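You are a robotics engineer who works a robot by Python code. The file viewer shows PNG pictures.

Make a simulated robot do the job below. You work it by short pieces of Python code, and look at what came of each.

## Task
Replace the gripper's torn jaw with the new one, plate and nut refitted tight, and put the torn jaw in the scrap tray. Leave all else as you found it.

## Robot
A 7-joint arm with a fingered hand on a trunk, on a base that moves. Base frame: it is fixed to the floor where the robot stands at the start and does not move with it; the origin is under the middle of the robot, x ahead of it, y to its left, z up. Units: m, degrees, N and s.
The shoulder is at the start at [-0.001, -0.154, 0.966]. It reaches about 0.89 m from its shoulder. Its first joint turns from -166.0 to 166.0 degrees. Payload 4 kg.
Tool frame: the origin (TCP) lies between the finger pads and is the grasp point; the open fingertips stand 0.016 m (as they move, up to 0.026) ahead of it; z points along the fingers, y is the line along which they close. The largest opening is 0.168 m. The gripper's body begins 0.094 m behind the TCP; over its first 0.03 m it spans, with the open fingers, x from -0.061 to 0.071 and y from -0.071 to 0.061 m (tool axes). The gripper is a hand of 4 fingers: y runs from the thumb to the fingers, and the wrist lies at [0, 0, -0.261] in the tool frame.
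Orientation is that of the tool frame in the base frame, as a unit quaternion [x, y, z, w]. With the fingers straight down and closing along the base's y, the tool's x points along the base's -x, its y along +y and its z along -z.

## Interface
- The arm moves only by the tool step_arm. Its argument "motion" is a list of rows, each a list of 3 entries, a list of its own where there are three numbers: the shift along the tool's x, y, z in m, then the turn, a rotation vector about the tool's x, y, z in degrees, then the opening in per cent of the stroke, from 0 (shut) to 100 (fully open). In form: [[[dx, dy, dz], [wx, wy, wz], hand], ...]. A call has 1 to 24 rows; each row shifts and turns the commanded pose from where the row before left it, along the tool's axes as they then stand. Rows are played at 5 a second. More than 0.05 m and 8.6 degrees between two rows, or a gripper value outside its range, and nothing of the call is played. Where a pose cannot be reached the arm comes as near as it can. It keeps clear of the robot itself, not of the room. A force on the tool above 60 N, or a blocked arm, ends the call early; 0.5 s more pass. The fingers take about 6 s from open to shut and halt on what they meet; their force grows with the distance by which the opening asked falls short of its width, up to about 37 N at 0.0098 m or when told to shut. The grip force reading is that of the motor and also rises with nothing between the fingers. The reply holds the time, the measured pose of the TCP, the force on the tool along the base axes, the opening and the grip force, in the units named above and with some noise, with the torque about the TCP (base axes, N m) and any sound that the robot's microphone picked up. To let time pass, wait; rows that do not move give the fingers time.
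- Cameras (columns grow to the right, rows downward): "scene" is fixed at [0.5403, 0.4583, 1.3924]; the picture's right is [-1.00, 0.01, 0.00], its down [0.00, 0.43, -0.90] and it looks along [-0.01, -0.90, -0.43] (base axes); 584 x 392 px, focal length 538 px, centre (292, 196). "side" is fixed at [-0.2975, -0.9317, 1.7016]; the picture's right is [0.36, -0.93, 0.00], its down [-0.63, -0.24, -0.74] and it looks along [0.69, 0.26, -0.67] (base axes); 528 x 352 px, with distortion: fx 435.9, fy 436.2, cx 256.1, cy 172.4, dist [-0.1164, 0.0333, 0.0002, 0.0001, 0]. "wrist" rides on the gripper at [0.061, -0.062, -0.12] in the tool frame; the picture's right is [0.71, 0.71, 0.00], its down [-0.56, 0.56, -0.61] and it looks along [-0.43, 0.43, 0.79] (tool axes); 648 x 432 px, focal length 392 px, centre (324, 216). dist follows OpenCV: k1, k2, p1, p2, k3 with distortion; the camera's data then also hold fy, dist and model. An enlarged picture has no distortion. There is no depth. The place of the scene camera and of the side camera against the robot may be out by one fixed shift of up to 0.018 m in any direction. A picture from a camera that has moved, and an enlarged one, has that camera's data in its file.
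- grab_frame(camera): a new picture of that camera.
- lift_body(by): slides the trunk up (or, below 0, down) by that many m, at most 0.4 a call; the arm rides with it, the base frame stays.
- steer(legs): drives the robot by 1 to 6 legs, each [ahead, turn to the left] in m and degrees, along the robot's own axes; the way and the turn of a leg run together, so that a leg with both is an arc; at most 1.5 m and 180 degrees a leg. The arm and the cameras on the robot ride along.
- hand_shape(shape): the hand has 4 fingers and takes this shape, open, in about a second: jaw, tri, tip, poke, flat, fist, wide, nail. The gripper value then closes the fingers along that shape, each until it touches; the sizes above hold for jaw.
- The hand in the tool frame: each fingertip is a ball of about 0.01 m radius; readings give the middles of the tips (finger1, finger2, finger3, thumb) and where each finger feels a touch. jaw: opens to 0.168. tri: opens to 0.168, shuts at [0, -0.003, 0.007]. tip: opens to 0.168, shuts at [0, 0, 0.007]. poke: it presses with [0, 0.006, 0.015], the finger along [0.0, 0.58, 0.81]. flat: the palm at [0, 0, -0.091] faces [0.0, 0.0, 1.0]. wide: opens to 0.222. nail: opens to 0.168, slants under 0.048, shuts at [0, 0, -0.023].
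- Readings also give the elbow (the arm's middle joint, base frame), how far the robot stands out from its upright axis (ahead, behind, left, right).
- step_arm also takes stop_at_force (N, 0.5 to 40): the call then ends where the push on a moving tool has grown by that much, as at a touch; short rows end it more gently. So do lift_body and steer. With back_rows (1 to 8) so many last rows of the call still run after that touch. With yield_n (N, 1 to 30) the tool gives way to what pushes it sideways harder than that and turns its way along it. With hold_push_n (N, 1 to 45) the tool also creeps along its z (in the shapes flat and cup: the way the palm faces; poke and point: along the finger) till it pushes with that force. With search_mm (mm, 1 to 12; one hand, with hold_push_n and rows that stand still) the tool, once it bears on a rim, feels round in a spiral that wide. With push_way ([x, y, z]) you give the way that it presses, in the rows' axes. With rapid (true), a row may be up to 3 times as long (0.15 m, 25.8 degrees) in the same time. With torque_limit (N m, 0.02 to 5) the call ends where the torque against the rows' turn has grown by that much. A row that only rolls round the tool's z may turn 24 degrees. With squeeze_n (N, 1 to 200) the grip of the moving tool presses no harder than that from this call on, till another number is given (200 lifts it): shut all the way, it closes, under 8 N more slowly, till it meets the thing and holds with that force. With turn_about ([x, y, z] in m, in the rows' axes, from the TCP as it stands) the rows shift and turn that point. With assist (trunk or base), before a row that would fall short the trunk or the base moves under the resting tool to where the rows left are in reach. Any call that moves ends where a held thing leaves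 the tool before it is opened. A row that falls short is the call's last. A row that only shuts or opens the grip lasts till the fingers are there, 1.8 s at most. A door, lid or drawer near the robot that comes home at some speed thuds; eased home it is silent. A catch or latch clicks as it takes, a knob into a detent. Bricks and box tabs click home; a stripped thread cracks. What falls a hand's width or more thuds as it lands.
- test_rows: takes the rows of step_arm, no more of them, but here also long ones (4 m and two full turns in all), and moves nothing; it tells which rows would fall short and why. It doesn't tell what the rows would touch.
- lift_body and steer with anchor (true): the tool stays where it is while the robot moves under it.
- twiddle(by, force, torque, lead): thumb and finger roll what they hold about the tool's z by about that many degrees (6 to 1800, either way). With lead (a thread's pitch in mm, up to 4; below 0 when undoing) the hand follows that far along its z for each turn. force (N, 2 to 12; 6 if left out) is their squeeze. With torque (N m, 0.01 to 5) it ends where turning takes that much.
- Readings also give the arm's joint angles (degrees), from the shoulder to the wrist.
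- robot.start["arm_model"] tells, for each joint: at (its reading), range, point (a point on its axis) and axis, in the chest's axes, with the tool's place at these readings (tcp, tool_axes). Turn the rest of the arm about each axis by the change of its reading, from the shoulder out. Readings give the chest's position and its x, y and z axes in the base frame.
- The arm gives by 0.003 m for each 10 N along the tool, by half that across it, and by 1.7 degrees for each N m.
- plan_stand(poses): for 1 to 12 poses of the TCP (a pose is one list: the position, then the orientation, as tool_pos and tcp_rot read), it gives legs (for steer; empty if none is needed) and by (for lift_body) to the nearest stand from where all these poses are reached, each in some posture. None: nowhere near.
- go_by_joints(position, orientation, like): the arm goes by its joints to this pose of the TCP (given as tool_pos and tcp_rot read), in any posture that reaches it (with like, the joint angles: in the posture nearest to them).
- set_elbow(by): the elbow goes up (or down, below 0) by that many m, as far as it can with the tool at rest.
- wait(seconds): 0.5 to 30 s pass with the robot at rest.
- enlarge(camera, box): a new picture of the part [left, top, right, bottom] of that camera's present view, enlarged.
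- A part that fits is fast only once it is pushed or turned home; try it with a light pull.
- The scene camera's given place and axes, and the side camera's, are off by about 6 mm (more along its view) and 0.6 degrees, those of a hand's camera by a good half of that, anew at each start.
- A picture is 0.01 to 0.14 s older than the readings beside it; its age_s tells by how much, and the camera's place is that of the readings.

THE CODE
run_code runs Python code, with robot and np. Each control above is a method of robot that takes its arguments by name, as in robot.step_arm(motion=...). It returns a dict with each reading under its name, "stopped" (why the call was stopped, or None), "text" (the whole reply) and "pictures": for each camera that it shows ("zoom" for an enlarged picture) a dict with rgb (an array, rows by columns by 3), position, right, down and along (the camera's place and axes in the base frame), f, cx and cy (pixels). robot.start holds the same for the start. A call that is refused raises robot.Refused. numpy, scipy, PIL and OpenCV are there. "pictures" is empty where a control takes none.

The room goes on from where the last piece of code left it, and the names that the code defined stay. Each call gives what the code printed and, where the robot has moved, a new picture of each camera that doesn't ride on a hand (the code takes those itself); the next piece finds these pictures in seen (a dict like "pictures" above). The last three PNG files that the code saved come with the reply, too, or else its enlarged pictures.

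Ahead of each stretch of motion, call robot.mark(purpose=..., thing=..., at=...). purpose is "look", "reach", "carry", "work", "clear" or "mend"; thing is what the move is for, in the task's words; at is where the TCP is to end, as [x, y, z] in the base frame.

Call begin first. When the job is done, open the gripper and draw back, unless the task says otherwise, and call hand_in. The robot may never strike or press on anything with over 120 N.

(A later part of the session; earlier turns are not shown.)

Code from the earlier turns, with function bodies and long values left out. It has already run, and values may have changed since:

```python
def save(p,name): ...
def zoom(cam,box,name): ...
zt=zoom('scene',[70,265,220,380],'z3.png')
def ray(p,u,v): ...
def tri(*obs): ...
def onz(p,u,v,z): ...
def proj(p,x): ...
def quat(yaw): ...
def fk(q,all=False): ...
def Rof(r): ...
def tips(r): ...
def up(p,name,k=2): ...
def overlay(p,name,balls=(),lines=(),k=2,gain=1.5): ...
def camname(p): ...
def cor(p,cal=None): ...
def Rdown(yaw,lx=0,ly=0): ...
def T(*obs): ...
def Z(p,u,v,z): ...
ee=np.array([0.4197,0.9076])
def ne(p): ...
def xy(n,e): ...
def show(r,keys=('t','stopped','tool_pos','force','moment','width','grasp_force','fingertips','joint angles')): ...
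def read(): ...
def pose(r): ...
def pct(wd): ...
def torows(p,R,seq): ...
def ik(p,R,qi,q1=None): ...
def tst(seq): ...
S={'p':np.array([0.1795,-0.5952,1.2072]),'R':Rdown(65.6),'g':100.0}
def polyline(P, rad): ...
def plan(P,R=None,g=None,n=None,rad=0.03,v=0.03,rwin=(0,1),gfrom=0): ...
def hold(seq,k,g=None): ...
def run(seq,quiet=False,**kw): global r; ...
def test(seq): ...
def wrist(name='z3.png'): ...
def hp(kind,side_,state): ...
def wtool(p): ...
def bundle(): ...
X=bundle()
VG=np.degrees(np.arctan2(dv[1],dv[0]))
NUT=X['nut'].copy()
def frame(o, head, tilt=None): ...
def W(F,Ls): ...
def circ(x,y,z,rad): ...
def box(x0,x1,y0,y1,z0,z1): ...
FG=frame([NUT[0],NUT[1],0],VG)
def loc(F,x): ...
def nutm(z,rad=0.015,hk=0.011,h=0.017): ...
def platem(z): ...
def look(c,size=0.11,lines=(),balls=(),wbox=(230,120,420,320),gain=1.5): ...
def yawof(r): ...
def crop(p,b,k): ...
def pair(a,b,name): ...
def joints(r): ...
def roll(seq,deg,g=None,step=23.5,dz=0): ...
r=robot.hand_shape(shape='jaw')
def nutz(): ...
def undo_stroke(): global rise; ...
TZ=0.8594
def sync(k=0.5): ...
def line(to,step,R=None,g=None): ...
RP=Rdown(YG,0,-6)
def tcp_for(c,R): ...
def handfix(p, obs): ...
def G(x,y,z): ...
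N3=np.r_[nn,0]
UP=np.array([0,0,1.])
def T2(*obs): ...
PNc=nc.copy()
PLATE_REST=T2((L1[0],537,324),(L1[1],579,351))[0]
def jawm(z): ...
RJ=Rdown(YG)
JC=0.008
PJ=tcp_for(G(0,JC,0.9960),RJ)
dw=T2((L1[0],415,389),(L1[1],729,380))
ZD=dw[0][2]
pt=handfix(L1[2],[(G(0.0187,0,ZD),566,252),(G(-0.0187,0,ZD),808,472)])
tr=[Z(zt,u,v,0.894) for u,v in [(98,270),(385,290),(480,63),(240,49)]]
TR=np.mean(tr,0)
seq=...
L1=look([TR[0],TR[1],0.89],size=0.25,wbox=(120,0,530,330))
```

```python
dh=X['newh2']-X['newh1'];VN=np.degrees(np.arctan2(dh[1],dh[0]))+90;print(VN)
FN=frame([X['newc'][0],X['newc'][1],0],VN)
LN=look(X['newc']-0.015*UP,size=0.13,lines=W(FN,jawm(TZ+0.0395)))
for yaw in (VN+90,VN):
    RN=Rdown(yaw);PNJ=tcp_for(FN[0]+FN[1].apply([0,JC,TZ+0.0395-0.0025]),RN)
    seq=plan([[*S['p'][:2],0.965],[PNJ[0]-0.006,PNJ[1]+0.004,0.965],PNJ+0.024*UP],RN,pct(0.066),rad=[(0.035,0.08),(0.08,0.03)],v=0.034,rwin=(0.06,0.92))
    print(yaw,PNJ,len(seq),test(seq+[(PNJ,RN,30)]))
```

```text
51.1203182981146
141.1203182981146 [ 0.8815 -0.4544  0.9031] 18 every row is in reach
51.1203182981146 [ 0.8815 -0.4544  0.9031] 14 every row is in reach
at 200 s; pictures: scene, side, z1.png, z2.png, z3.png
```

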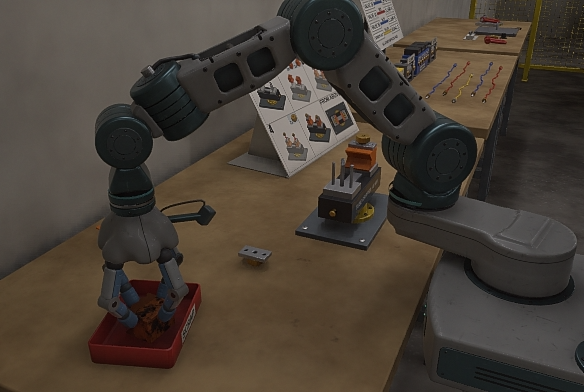

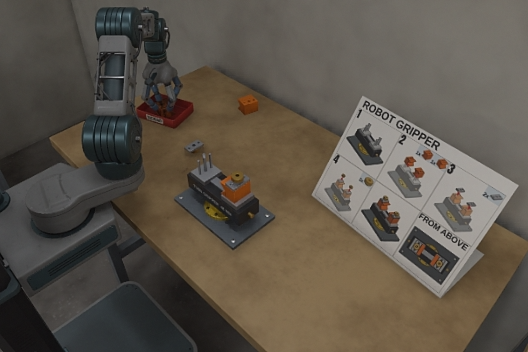

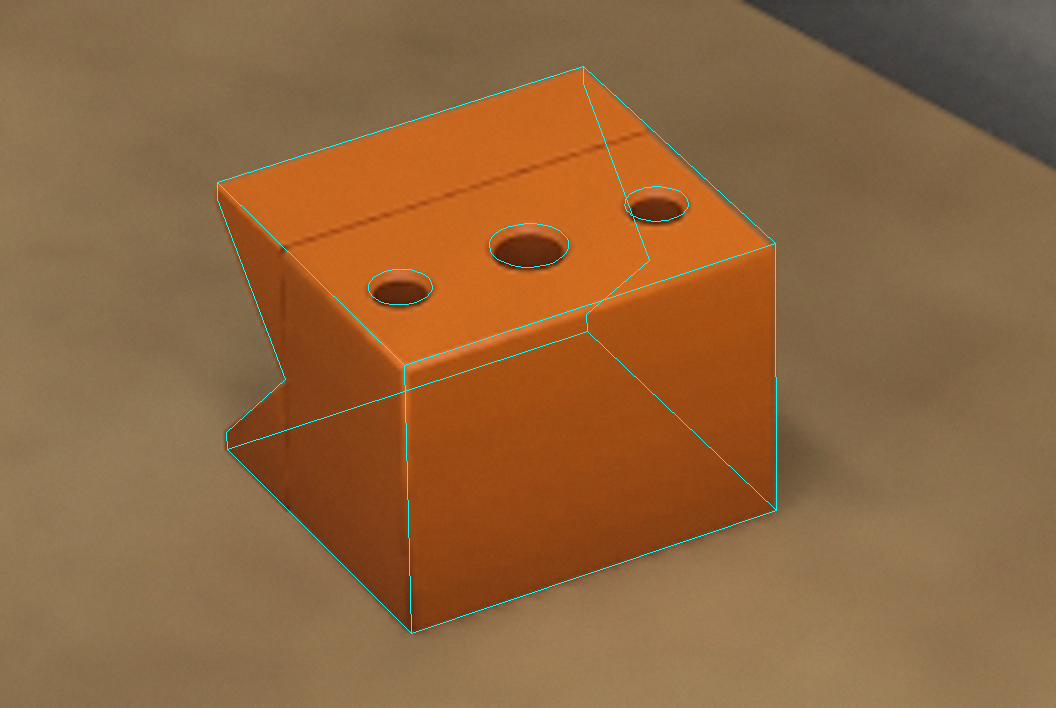

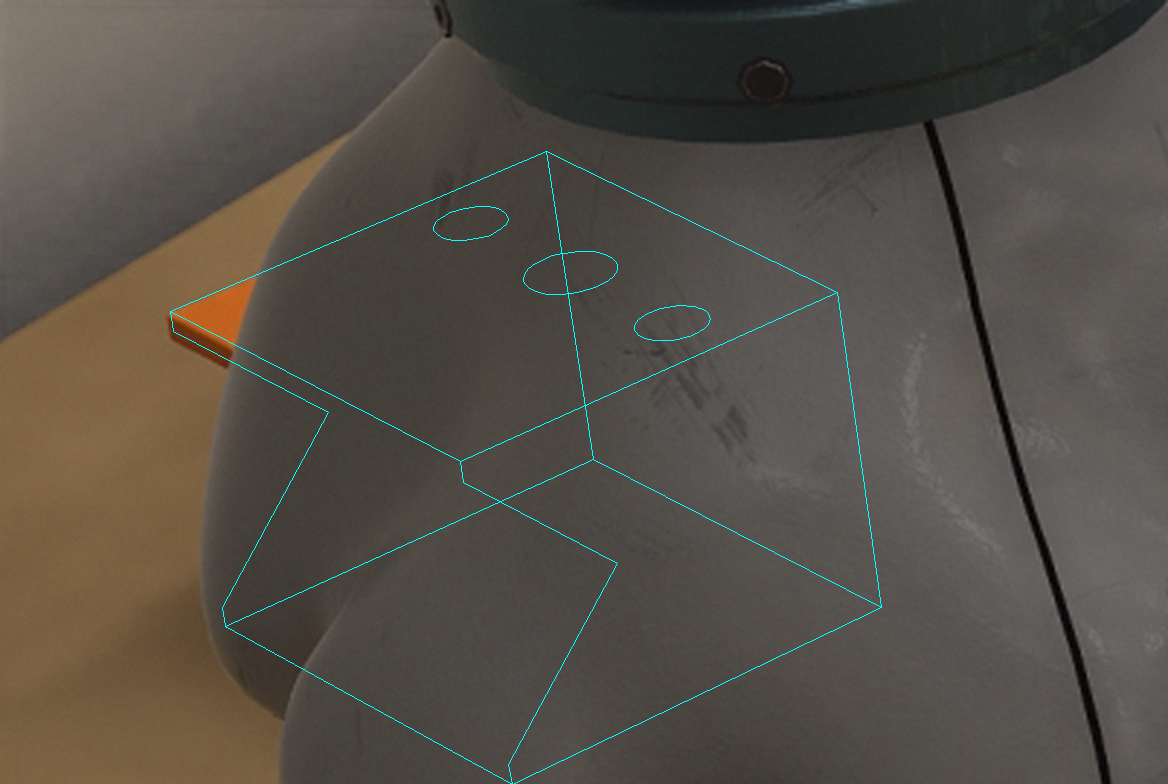

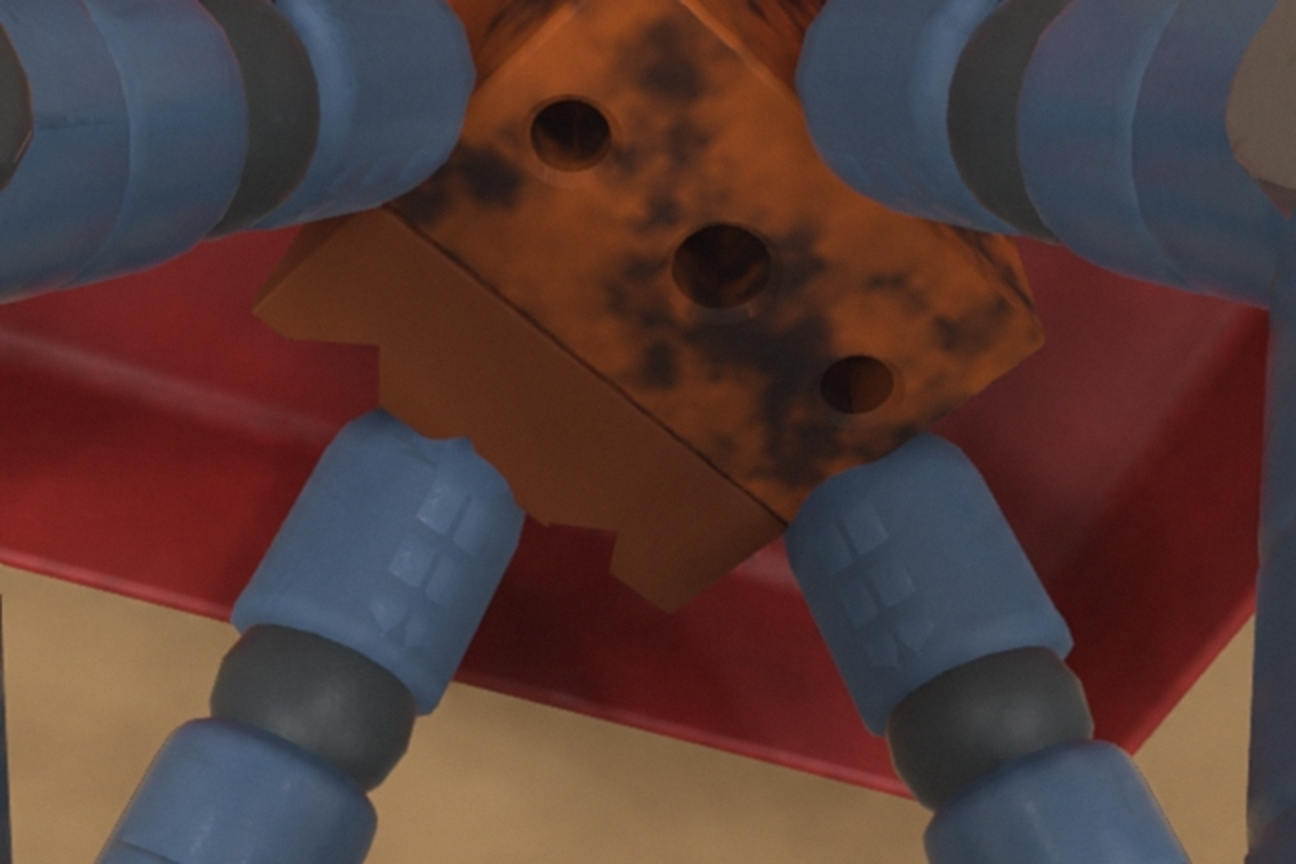

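```python
robot.mark(purpose='clear',thing='torn jaw in the scrap tray',at=[float(TR[0]),float(TR[1]),0.95])
run(hold([],1,pct(0.066)),quiet=True)
RN=Rdown(VN+90);PNJ=tcp_for(FN[0]+FN[1].apply([0,JC,TZ+0.0395-0.0027]),RN)
robot.mark(purpose='reach',thing='new jaw',at=[float(v) for v in PNJ])
seq=plan([[*S['p'][:2],0.965],[PNJ[0]-0.006,PNJ[1]+0.004,0.965],PNJ+0.024*UP],RN,rad=[(0.035,0.08),(0.08,0.03)],v=0.034,rwin=(0.06,0.92))
run(seq);sync()
L1=look(X['newc'],size=0.17,lines=W(FN,jawm(TZ+0.0395)),balls=[(t,0.0093) for t in tips(r)],wbox=(190,70,460,290))
```

```text
{'t': 205.4, 'stopped': None, 'tool_pos': [0.8805, -0.4557, 0.9268], 'force': [0.2, -0.4, 0.1], 'moment': [0.03, 0.0, 0.0], 'width': 0.0666, 'grasp_force': 0.0, 'fingertips': [[0.0427, 0.0001, 0.0067], [-0.0004, 0.0422, 0.0066], [-0.0425, -0.0004, 0.0062], [0.0, -0.0426, 0.0064]], 'joint angles': [-6.2, -0.3, 71.4, 18.5, 1.2, 90.1, -159.8]}
  >> joints allow a turn about the tool's z of: [330.0, -10.0]
  meas-cmd mm [-1.  -1.3 -0.1] rot [-0.   0.  -0.3]
at 205 s; pictures: scene, side, z1.png, z2.png, z3.png
```

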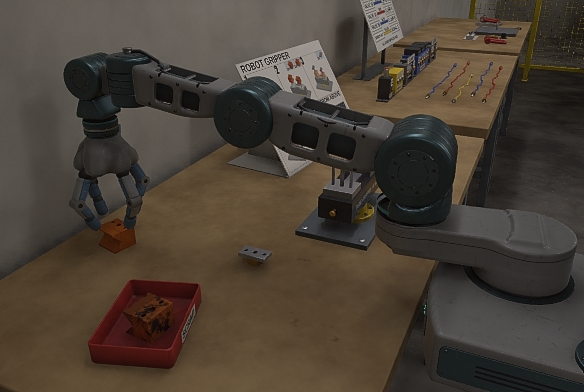

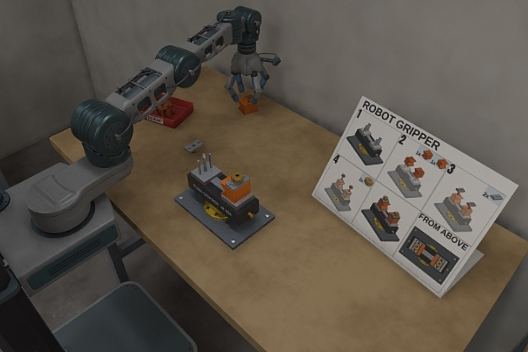

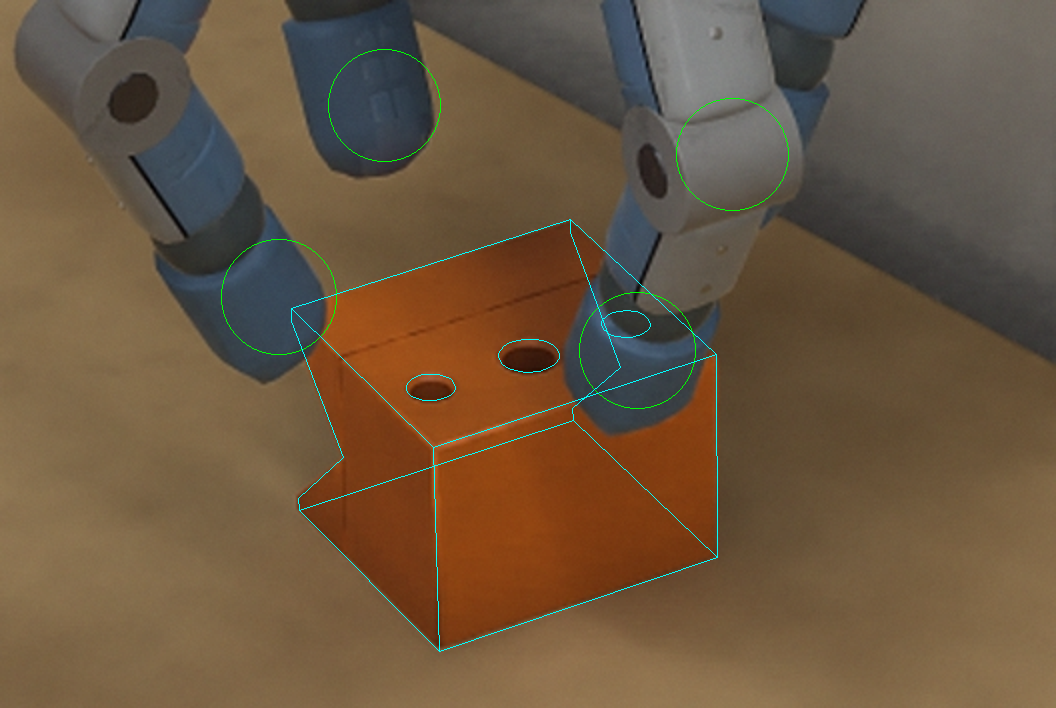

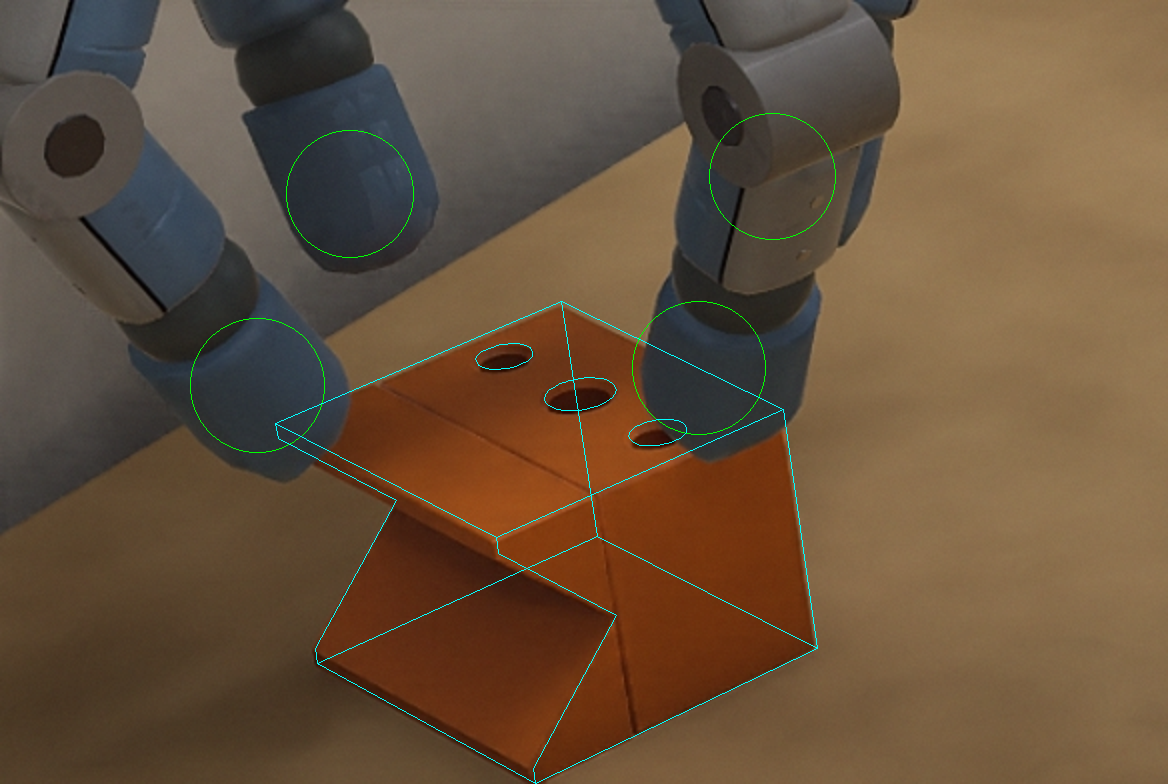

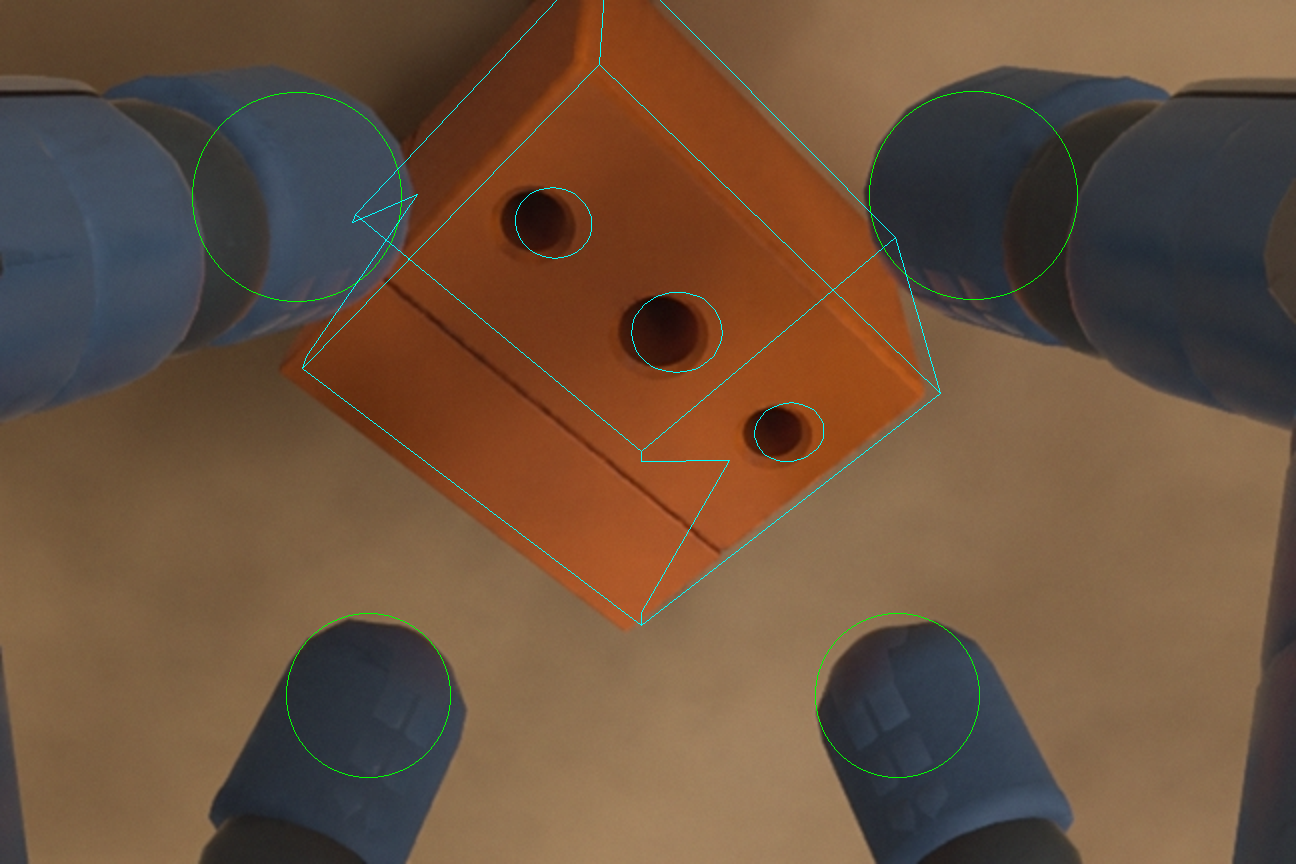

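```python
def GN(x,y,z): return FN[0]+FN[1].apply([x,y,z])
zt_=TZ+0.0392
pt=handfix(L1[2],[(GN(0.0184,0,zt_),536,224),(GN(0,0,zt_),661,335),(GN(-0.0184,0,zt_),776,435)])
print(pt,S['p']);S['p'][:2]=pt[:2]
seq=line(PNJ-0.0005*N3,0.0048,RN);t=test(seq);print(t)
if t.startswith('every'):
    run(seq,stop_at_force=4)
    if not r['stopped']: run(hold([],2,0),squeeze_n=10)
L1=look(X['newc']-0.01*UP,size=0.15,lines=W(FN,jawm(TZ+0.0395)),wbox=(190,70,460,290));print([loc(FN,t) for t in tips(r)])
```

```text
fix mm [[-1.9, -0.3, 0.0], [-1.7, -0.6, 0.0], [-1.4, -0.7, 0.0]]
[ 0.8788 -0.4563  0.9268] [ 0.881  -0.455   0.9268]
every row is in reach
{'t': 207.1, 'stopped': None, 'tool_pos': [0.8834, -0.4539, 0.9036], 'force': [-0.6, 0.0, 0.0], 'moment': [0.01, 0.03, -0.02], 'width': 0.0666, 'grasp_force': 0.1, 'fingertips': [[0.0427, 0.0001, 0.0067], [-0.0004, 0.0422, 0.0066], [-0.0425, -0.0004, 0.0062], [0.0, -0.0426, 0.0064]], 'joint angles': [-3.5, -3.7, 77.0, 12.4, -2.5, 90.6, -156.0]}
  >> joints allow a turn about the tool's z of: [340.0, -20.0]
  meas-cmd mm [2.3 0.3 0.7] rot [ 0.05 -0.1   0.17]
{'t': 208.9, 'stopped': None, 'tool_pos': [0.8835, -0.4535, 0.9034], 'force': [-0.5, -0.1, 0.4], 'moment': [0.04, 0.01, -0.05], 'width': 0.0499, 'grasp_force': 10.2, 'fingertips': [[0.0324, -0.001, 0.0047], [-0.0002, 0.0332, 0.0061], [-0.0307, 0.0003, 0.0058], [-0.0001, -0.033, 0.0063]], 'joint angles': [-3.5, -3.7, 76.9, 12.6, -2.4, 90.6, -156.1]}
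  >> mean force: [-0.13, -0.06, -0.03] | touch: [[0.0247, -0.0005, 0.0063], [0.0, 0.0263, 0.0061], [-0.0238, -0.0001, 0.0064], [0.0, -0.0262, 0.0067]] | joints allow a turn about the tool's z of: [340.0, -20.0]
  meas-cmd mm [2.4 0.7 0.5] rot [ 0.05 -0.1   0.17]
[array([ 0.0021, -0.0225,  0.8986]), array([-0.0322,  0.01  ,  0.8973]), array([0.0006, 0.0406, 0.8977]), array([0.034 , 0.0101, 0.8971])]
at 209 s; pictures: scene, side, z1.png, z2.png, z3.png
```

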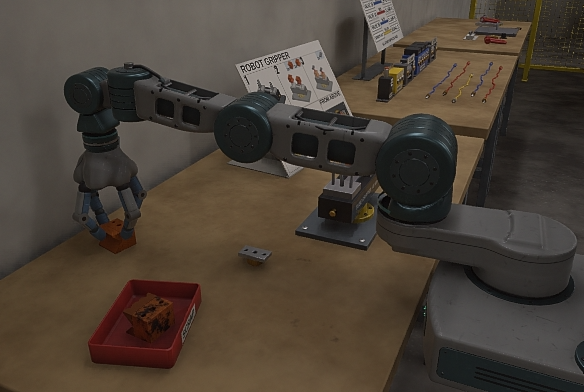

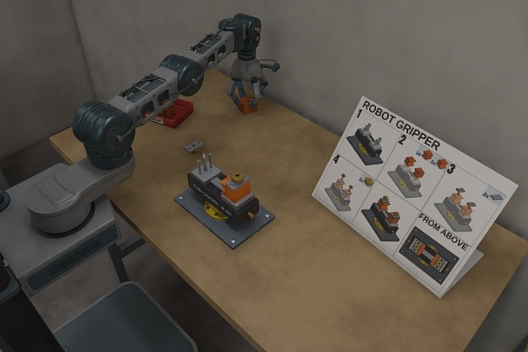

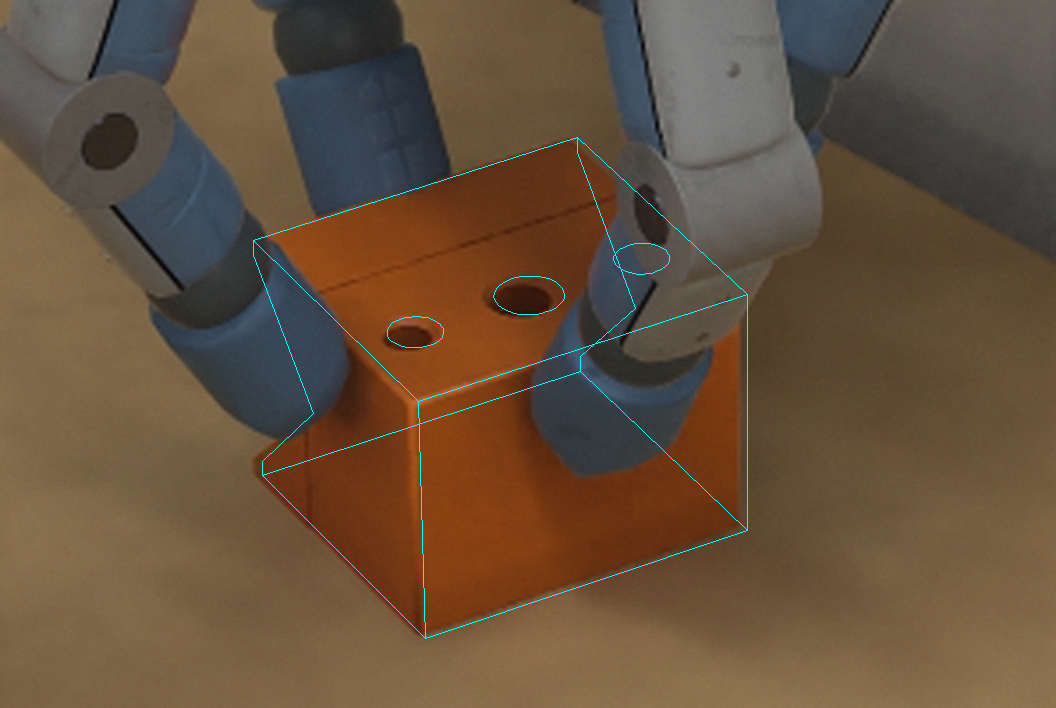

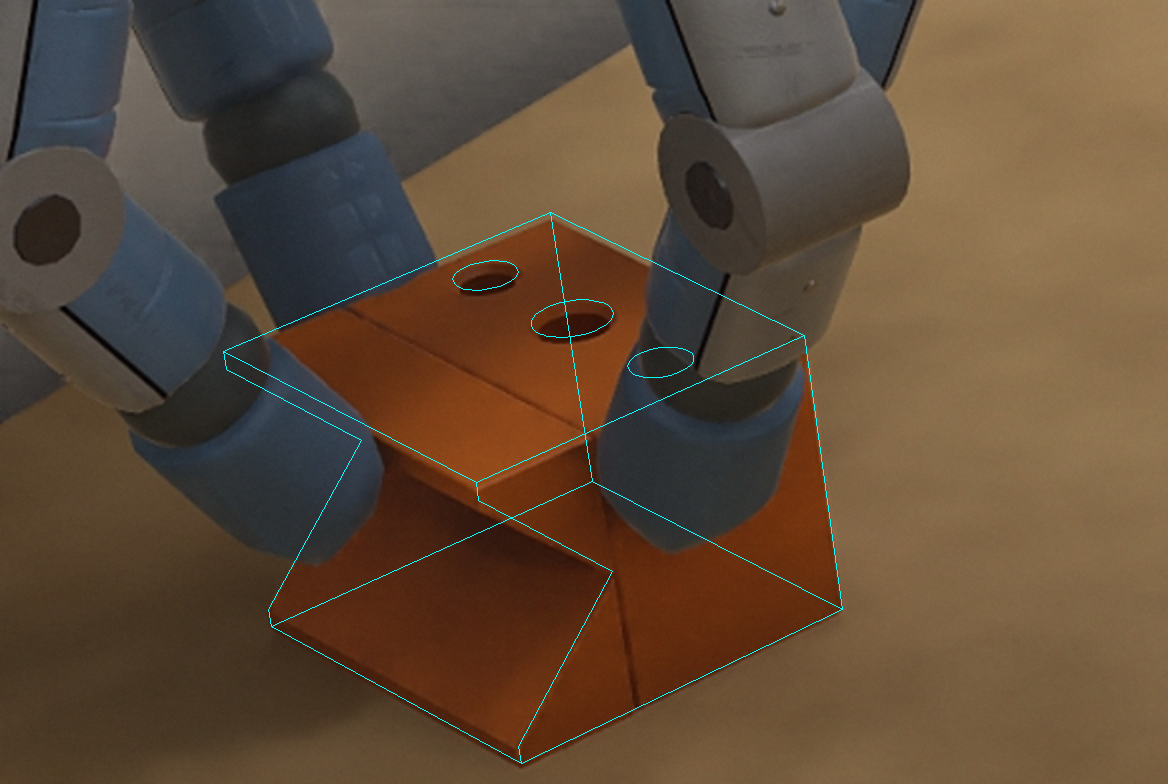

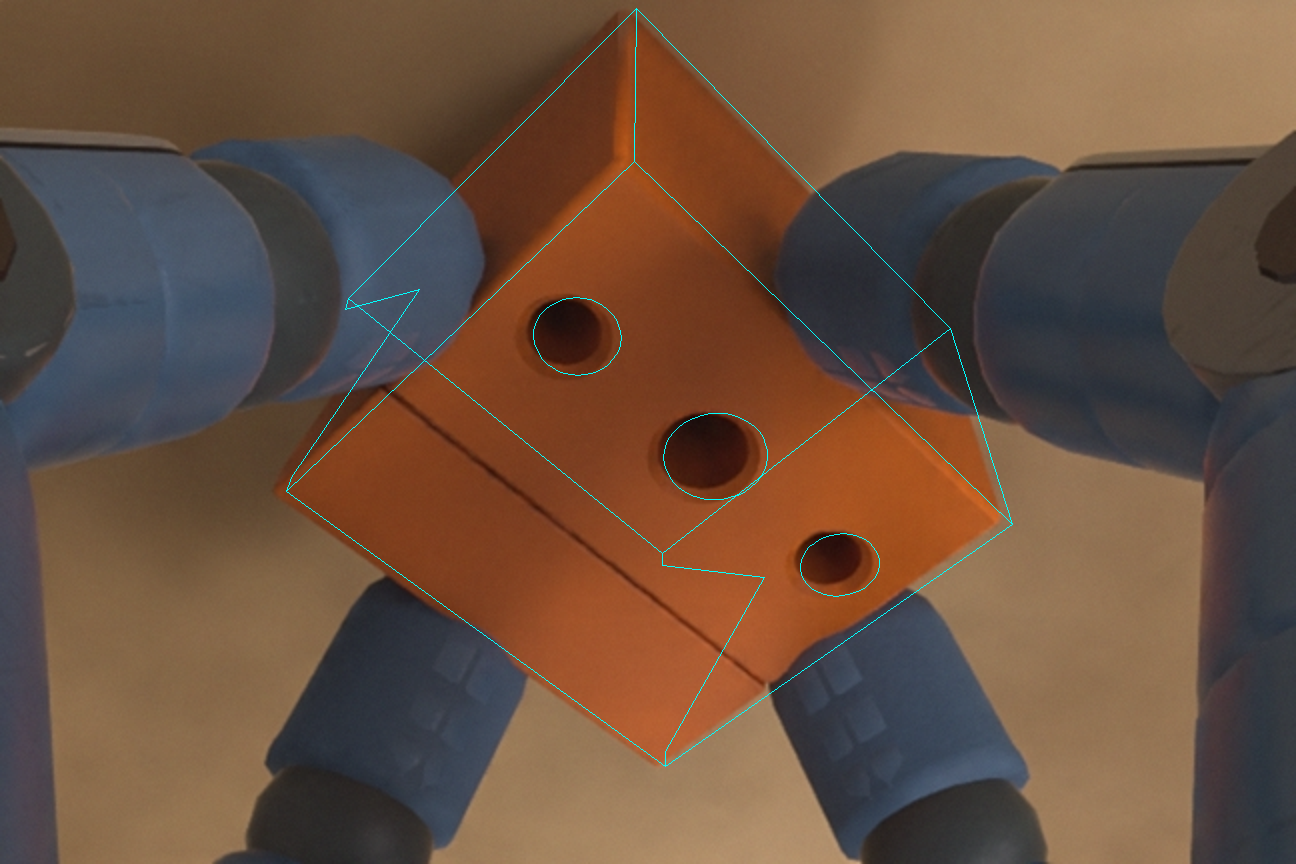

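```python
WN0=L1[2]
PJ2=tcp_for(G(0,JC+0.0003,0.9960),RJ)
S['p']=S['p']+np.array([0.001,0.0003,0.0003])
robot.mark(purpose='carry',thing='new jaw onto the pins',at=[float(v) for v in PJ2])
p0=S['p'].copy()
seq=plan([p0+0.05*UP-0.03*N3,PJ2+0.115*UP+0.12*N3,PJ2+0.11*UP,PJ2+0.066*UP],RJ,n=32,rad=[(0.05,0.1),0.1,(0.06,0.04)],rwin=(0.02,0.97))
rows=torows(S['p'],S['R'],seq);print(max(np.linalg.norm(x[1]) for x in rows),max(np.linalg.norm(x[0]) for x in rows))
t1=test(seq[:24]);t2=test(seq);print(t1,t2)
if t1.startswith('every') and t2.startswith('every'):
    run(seq)
    L1=look([NUT[0],NUT[1],1.03],size=0.15,lines=W(FG,jawm(0.9985+0.066)),wbox=(190,70,460,290))
```

```text
6.976711882308419 0.022199515035517432
every row is in reach every row is in reach
{'t': 216.5, 'stopped': None, 'tool_pos': [0.4422, -0.518, 1.0682], 'force': [0.3, -0.8, -1.3], 'moment': [-0.02, 0.03, 0.0], 'width': 0.0507, 'grasp_force': 9.9, 'fingertips': [[0.031, 0.0001, 0.0057], [-0.0002, 0.0332, 0.0061], [-0.0307, 0.0003, 0.0058], [-0.0001, -0.033, 0.0063]], 'joint angles': [57.7, -53.6, -16.5, 120.2, -0.2, 76.1, -3.6]}
  >> touch: [[0.0244, 0.0008, 0.0065], [-0.0006, 0.0261, 0.0057], [-0.0245, 0.0003, 0.0052], [-0.0002, -0.0268, 0.0066]] | joints allow a turn about the tool's z of: [200.0, -170.0]
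  meas-cmd mm [ 0.8 -0.5 -0.5] rot [-0.1  -0.06 -0.02]
at 217 s; pictures: scene, side, z1.png, z2.png, z3.png
```

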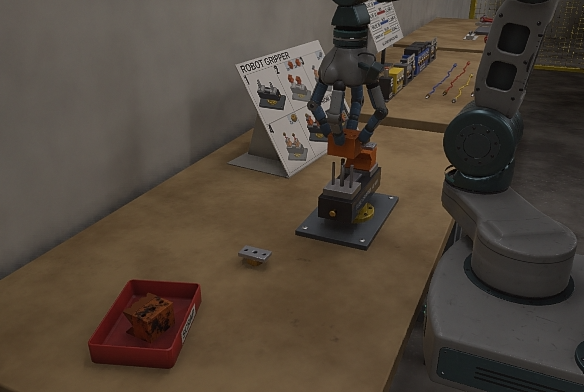

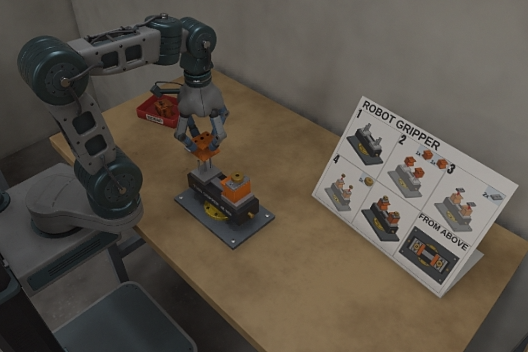

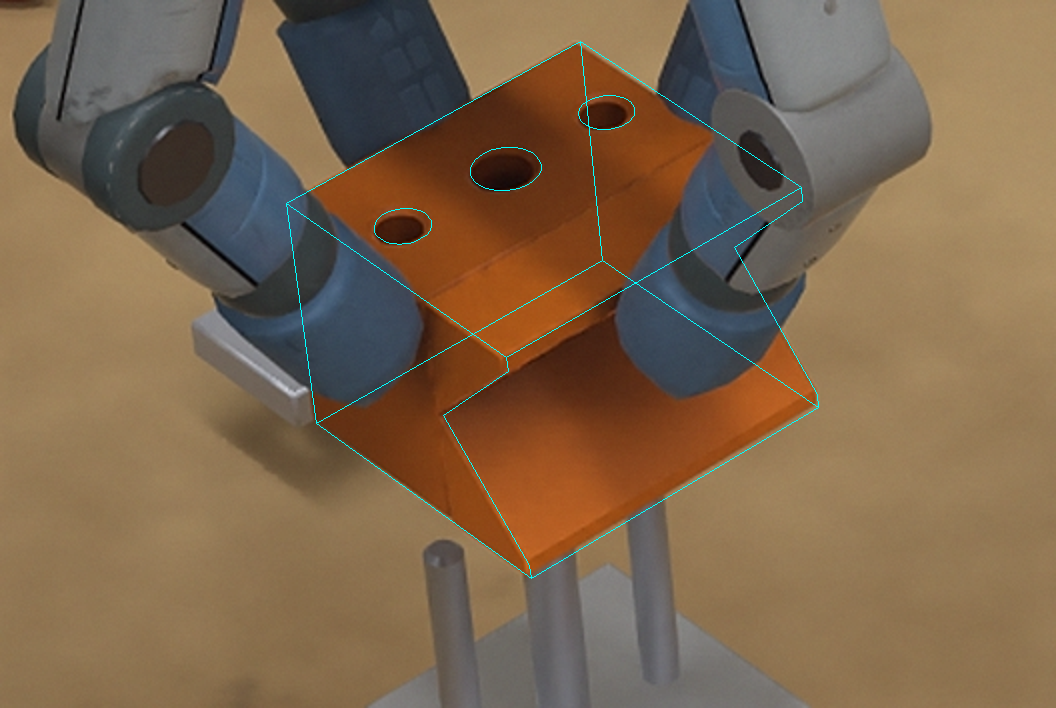

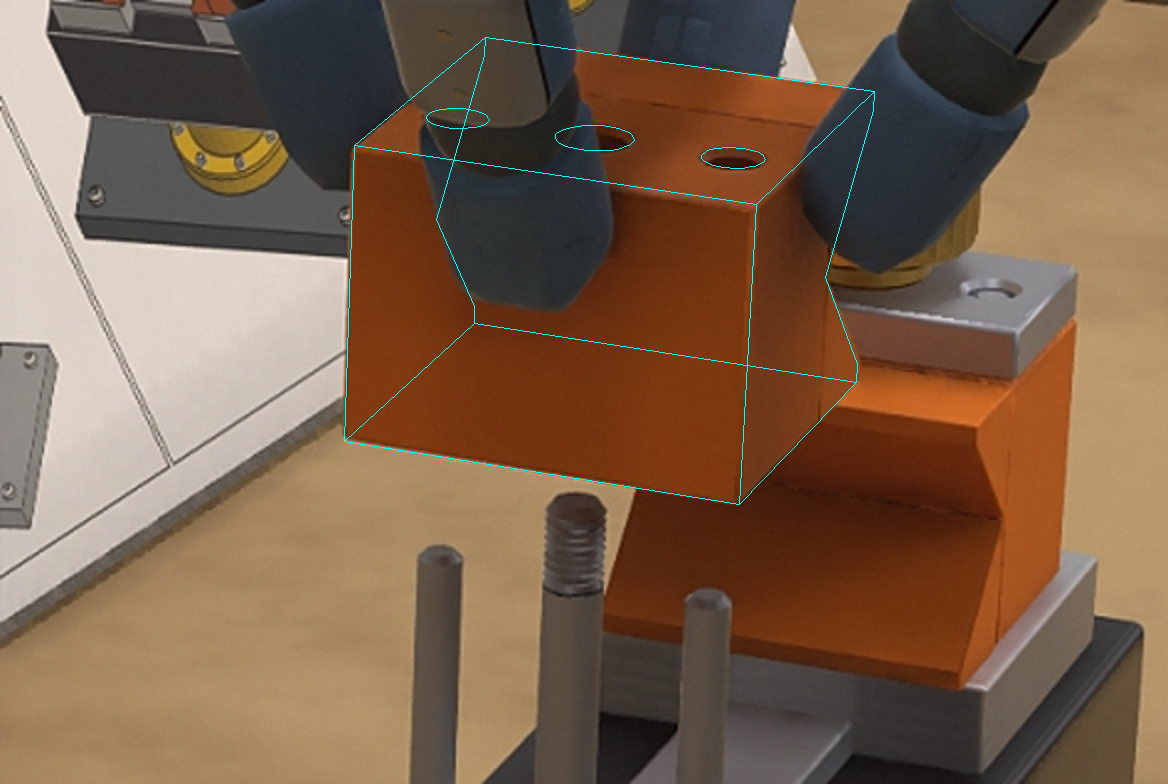

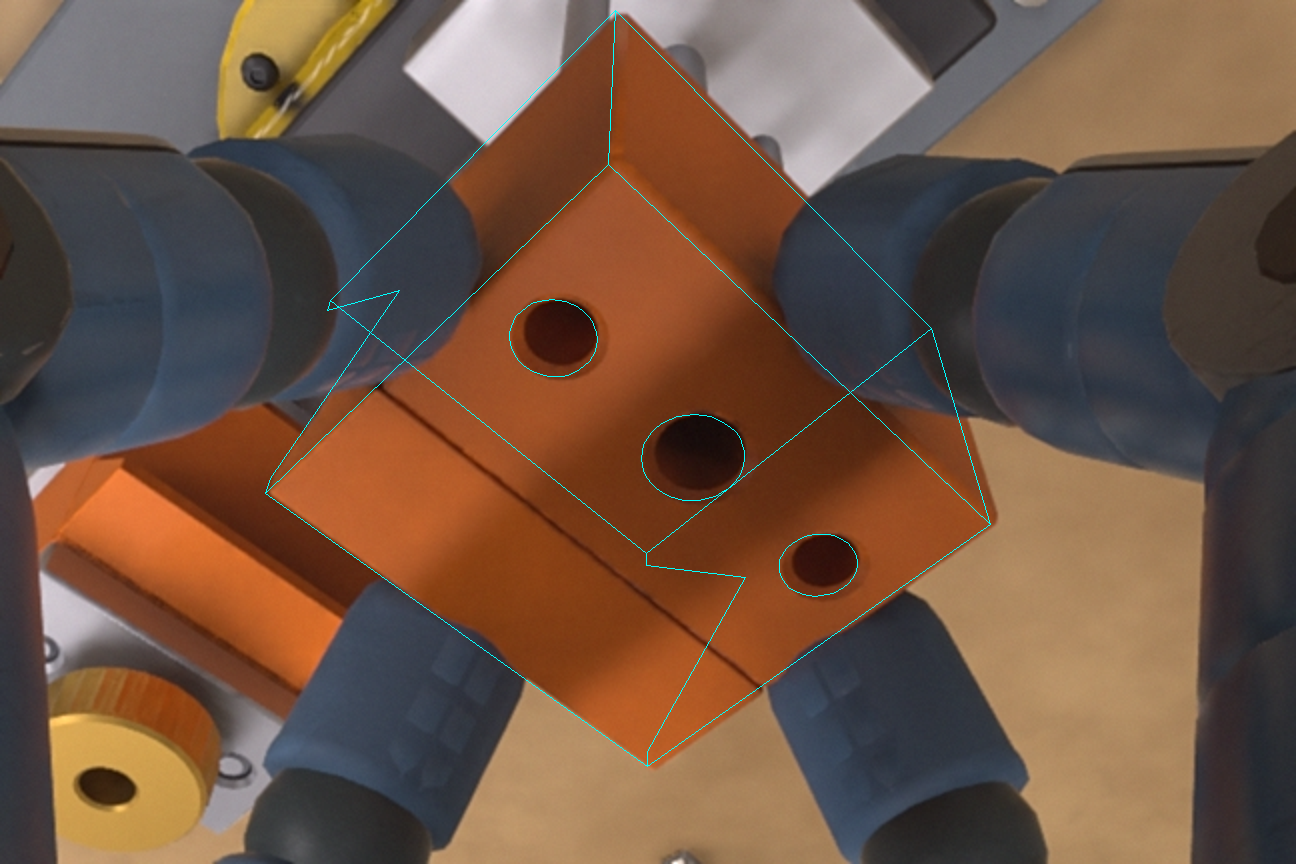

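```python
def down(steps):
    return [(S['p']-c*UP,S['R'],S['g']) for c in np.cumsum(steps)/1000]
p1=S['p'].copy()
run(down([3,3,2,2,2,3,3,2,2,3,4,5,5,5,5,5,4,3,2,2,1.5,1.5,1.5]),stop_at_force=5);S['p'][:2]=p1[:2]
L1=look([NUT[0],NUT[1],0.985],size=0.15,lines=W(FG,jawm(0.9985)),wbox=(190,70,460,290))
```

```text
{'t': 221.9, 'stopped': "stopped in row 23: the force on the tool changed by as much as was asked; the commanded pose now lies on the row's line, as far along as the tool got", 'tool_pos': [0.4413, -0.518, 1.0015], 'force': [-0.1, -1.6, 0.6], 'moment': [-0.01, -0.01, -0.04], 'width': 0.0504, 'grasp_force': 9.7, 'fingertips': [[0.031, 0.0001, 0.0057], [-0.0002, 0.0332, 0.0061], [-0.0307, 0.0003, 0.0058], [-0.0001, -0.033, 0.0063]], 'joint angles': [57.8, -53.7, -12.7, 130.6, -0.1, 62.1, -3.7]}
  >> touch: [[0.0244, 0.0002, 0.0056], [0.0, 0.0267, 0.0062], [-0.0248, 0.0, 0.0054], [-0.0005, -0.0274, 0.006]] | joints allow a turn about the tool's z of: [200.0, -170.0] | stopped in row 23: the force on the tool changed by as much as was asked; the commanded pose now lies on the row's line, as far along as the tool got
  meas-cmd mm [0. 0. 0.] rot [-0.1  -0.06 -0.02]
at 222 s; pictures: scene, side, z1.png, z2.png, z3.png
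```

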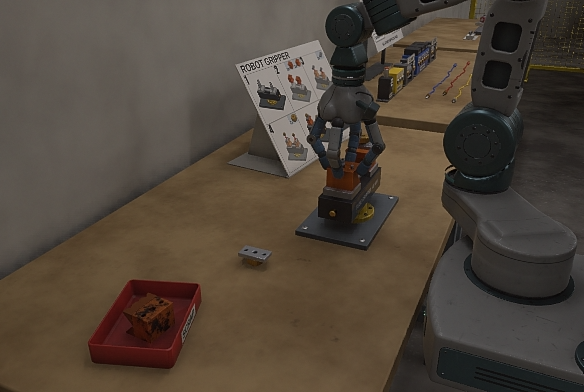

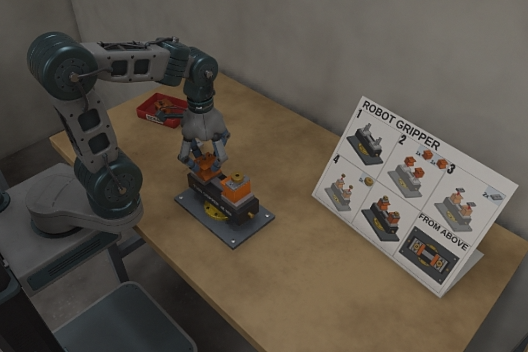

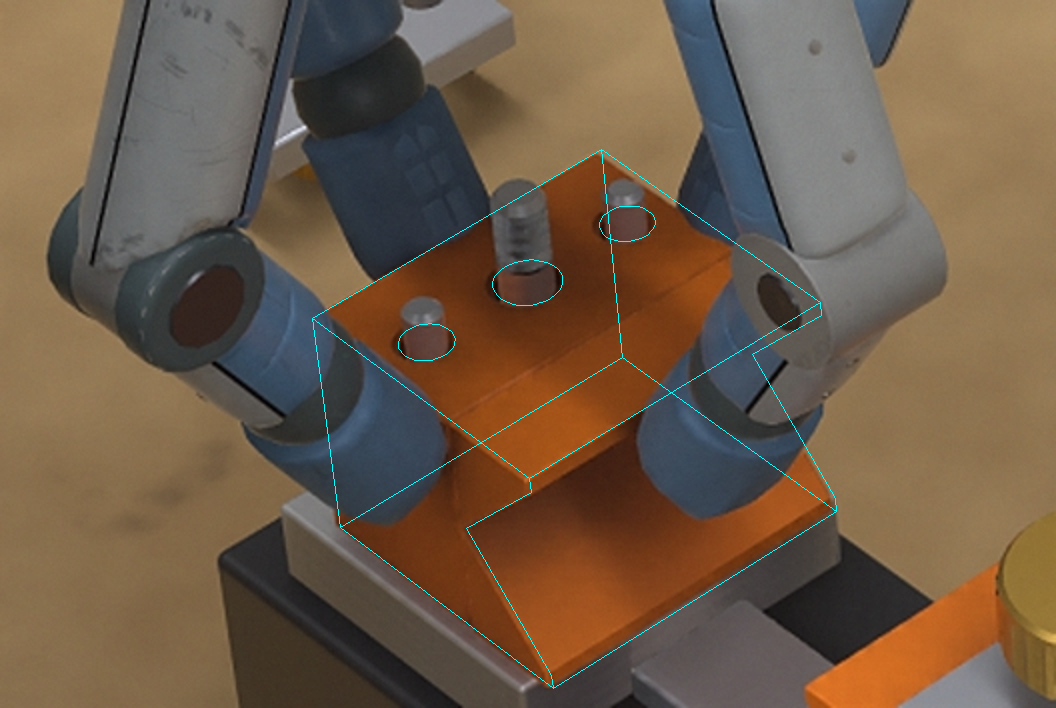

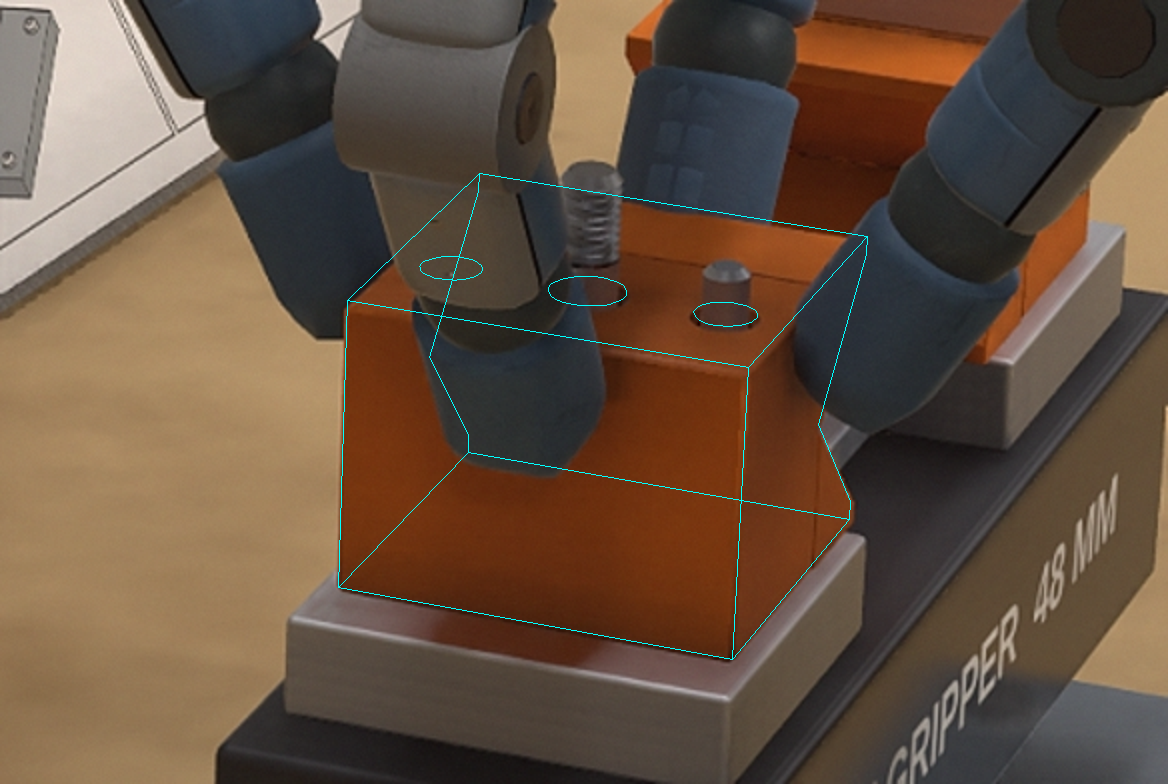

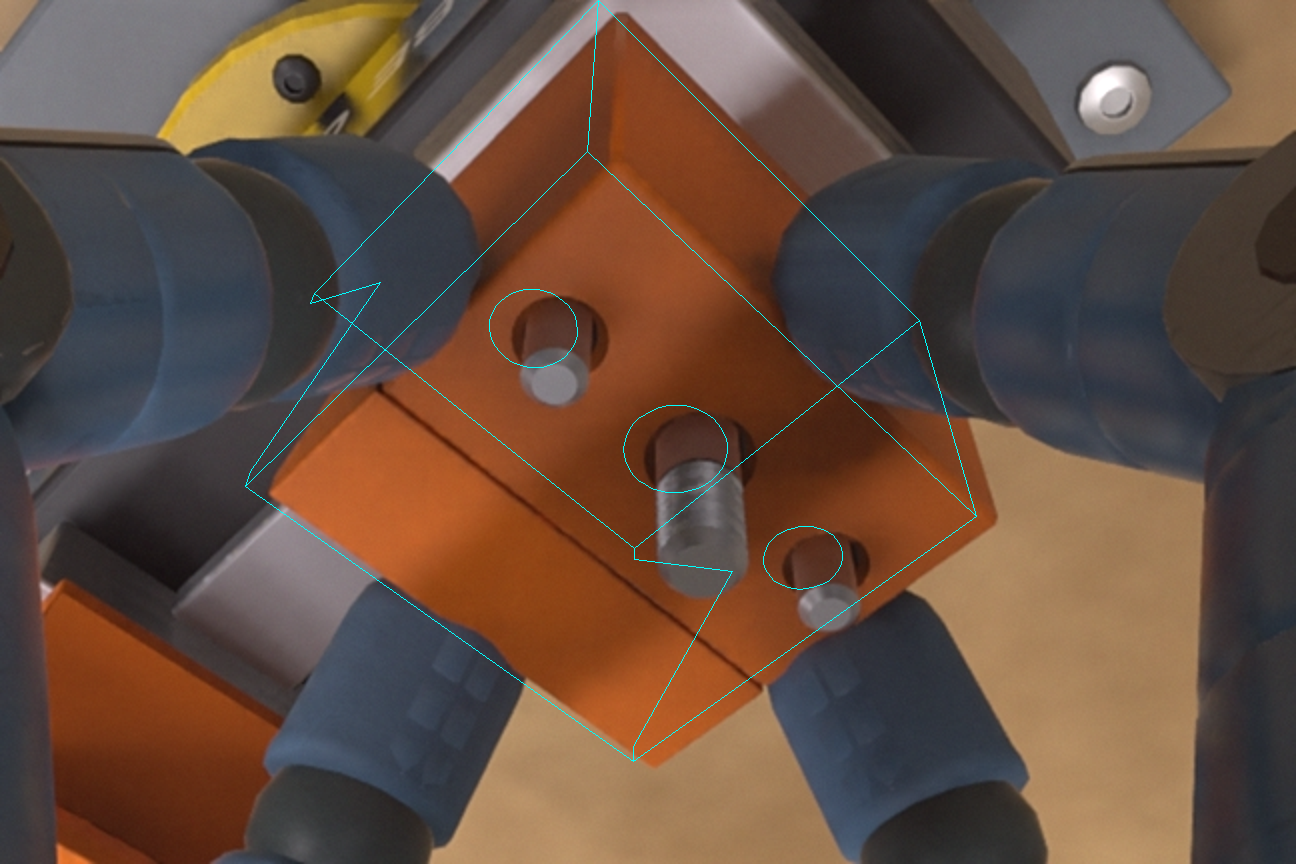

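```python
S['p']=np.array([*(PJ2[:2]+0.0003*ee),1.0022])
robot.mark(purpose='clear',thing='new jaw',at=[float(PJ2[0]),float(PJ2[1]),1.05])
run(hold([],1,pct(0.064)),quiet=True)
PP2=tcp_for([PLATE_REST[0],PLATE_REST[1],0.8832],RP)
robot.mark(purpose='reach',thing='plate',at=[float(v) for v in PP2])
seq=plan([[*S['p'][:2],1.075],[PP2[0]-0.02,PP2[1]-0.016,1.04],[PP2[0],PP2[1],0.95],PP2+0.018*UP],RP,rad=[(0.035,0.06),0.07,0.04],v=0.034,rwin=(0.15,0.95))
print(len(seq),test(seq));run(seq);sync()
Fp=frame([PLATE_REST[0],PLATE_REST[1],0],VG)
L1=look([PNc[0],PNc[1],TZ+0.03],size=0.13,lines=W(Fp,platem(0.8837)),wbox=(190,70,460,290))
```

```text
16 every row is in reach
{'t': 226.3, 'stopped': None, 'tool_pos': [0.6129, -0.3838, 0.9078], 'force': [-0.1, -0.1, 0.1], 'moment': [-0.02, -0.02, 0.0], 'width': 0.0658, 'grasp_force': 0.0, 'fingertips': [[0.041, -0.0006, 0.0057], [-0.0001, 0.0415, 0.0055], [-0.041, 0.0, 0.0066], [0.0, -0.0424, 0.0053]], 'joint angles': [27.4, -54.6, 13.2, 122.9, 7.5, 46.3, 22.5]}
  >> joints allow a turn about the tool's z of: [160.0, -190.0]
  meas-cmd mm [ 1.7 -1.  -0.1] rot [ 0.08 -0.1  -0.21]
at 226 s; pictures: scene, side, z1.png, z2.png, z3.png
```

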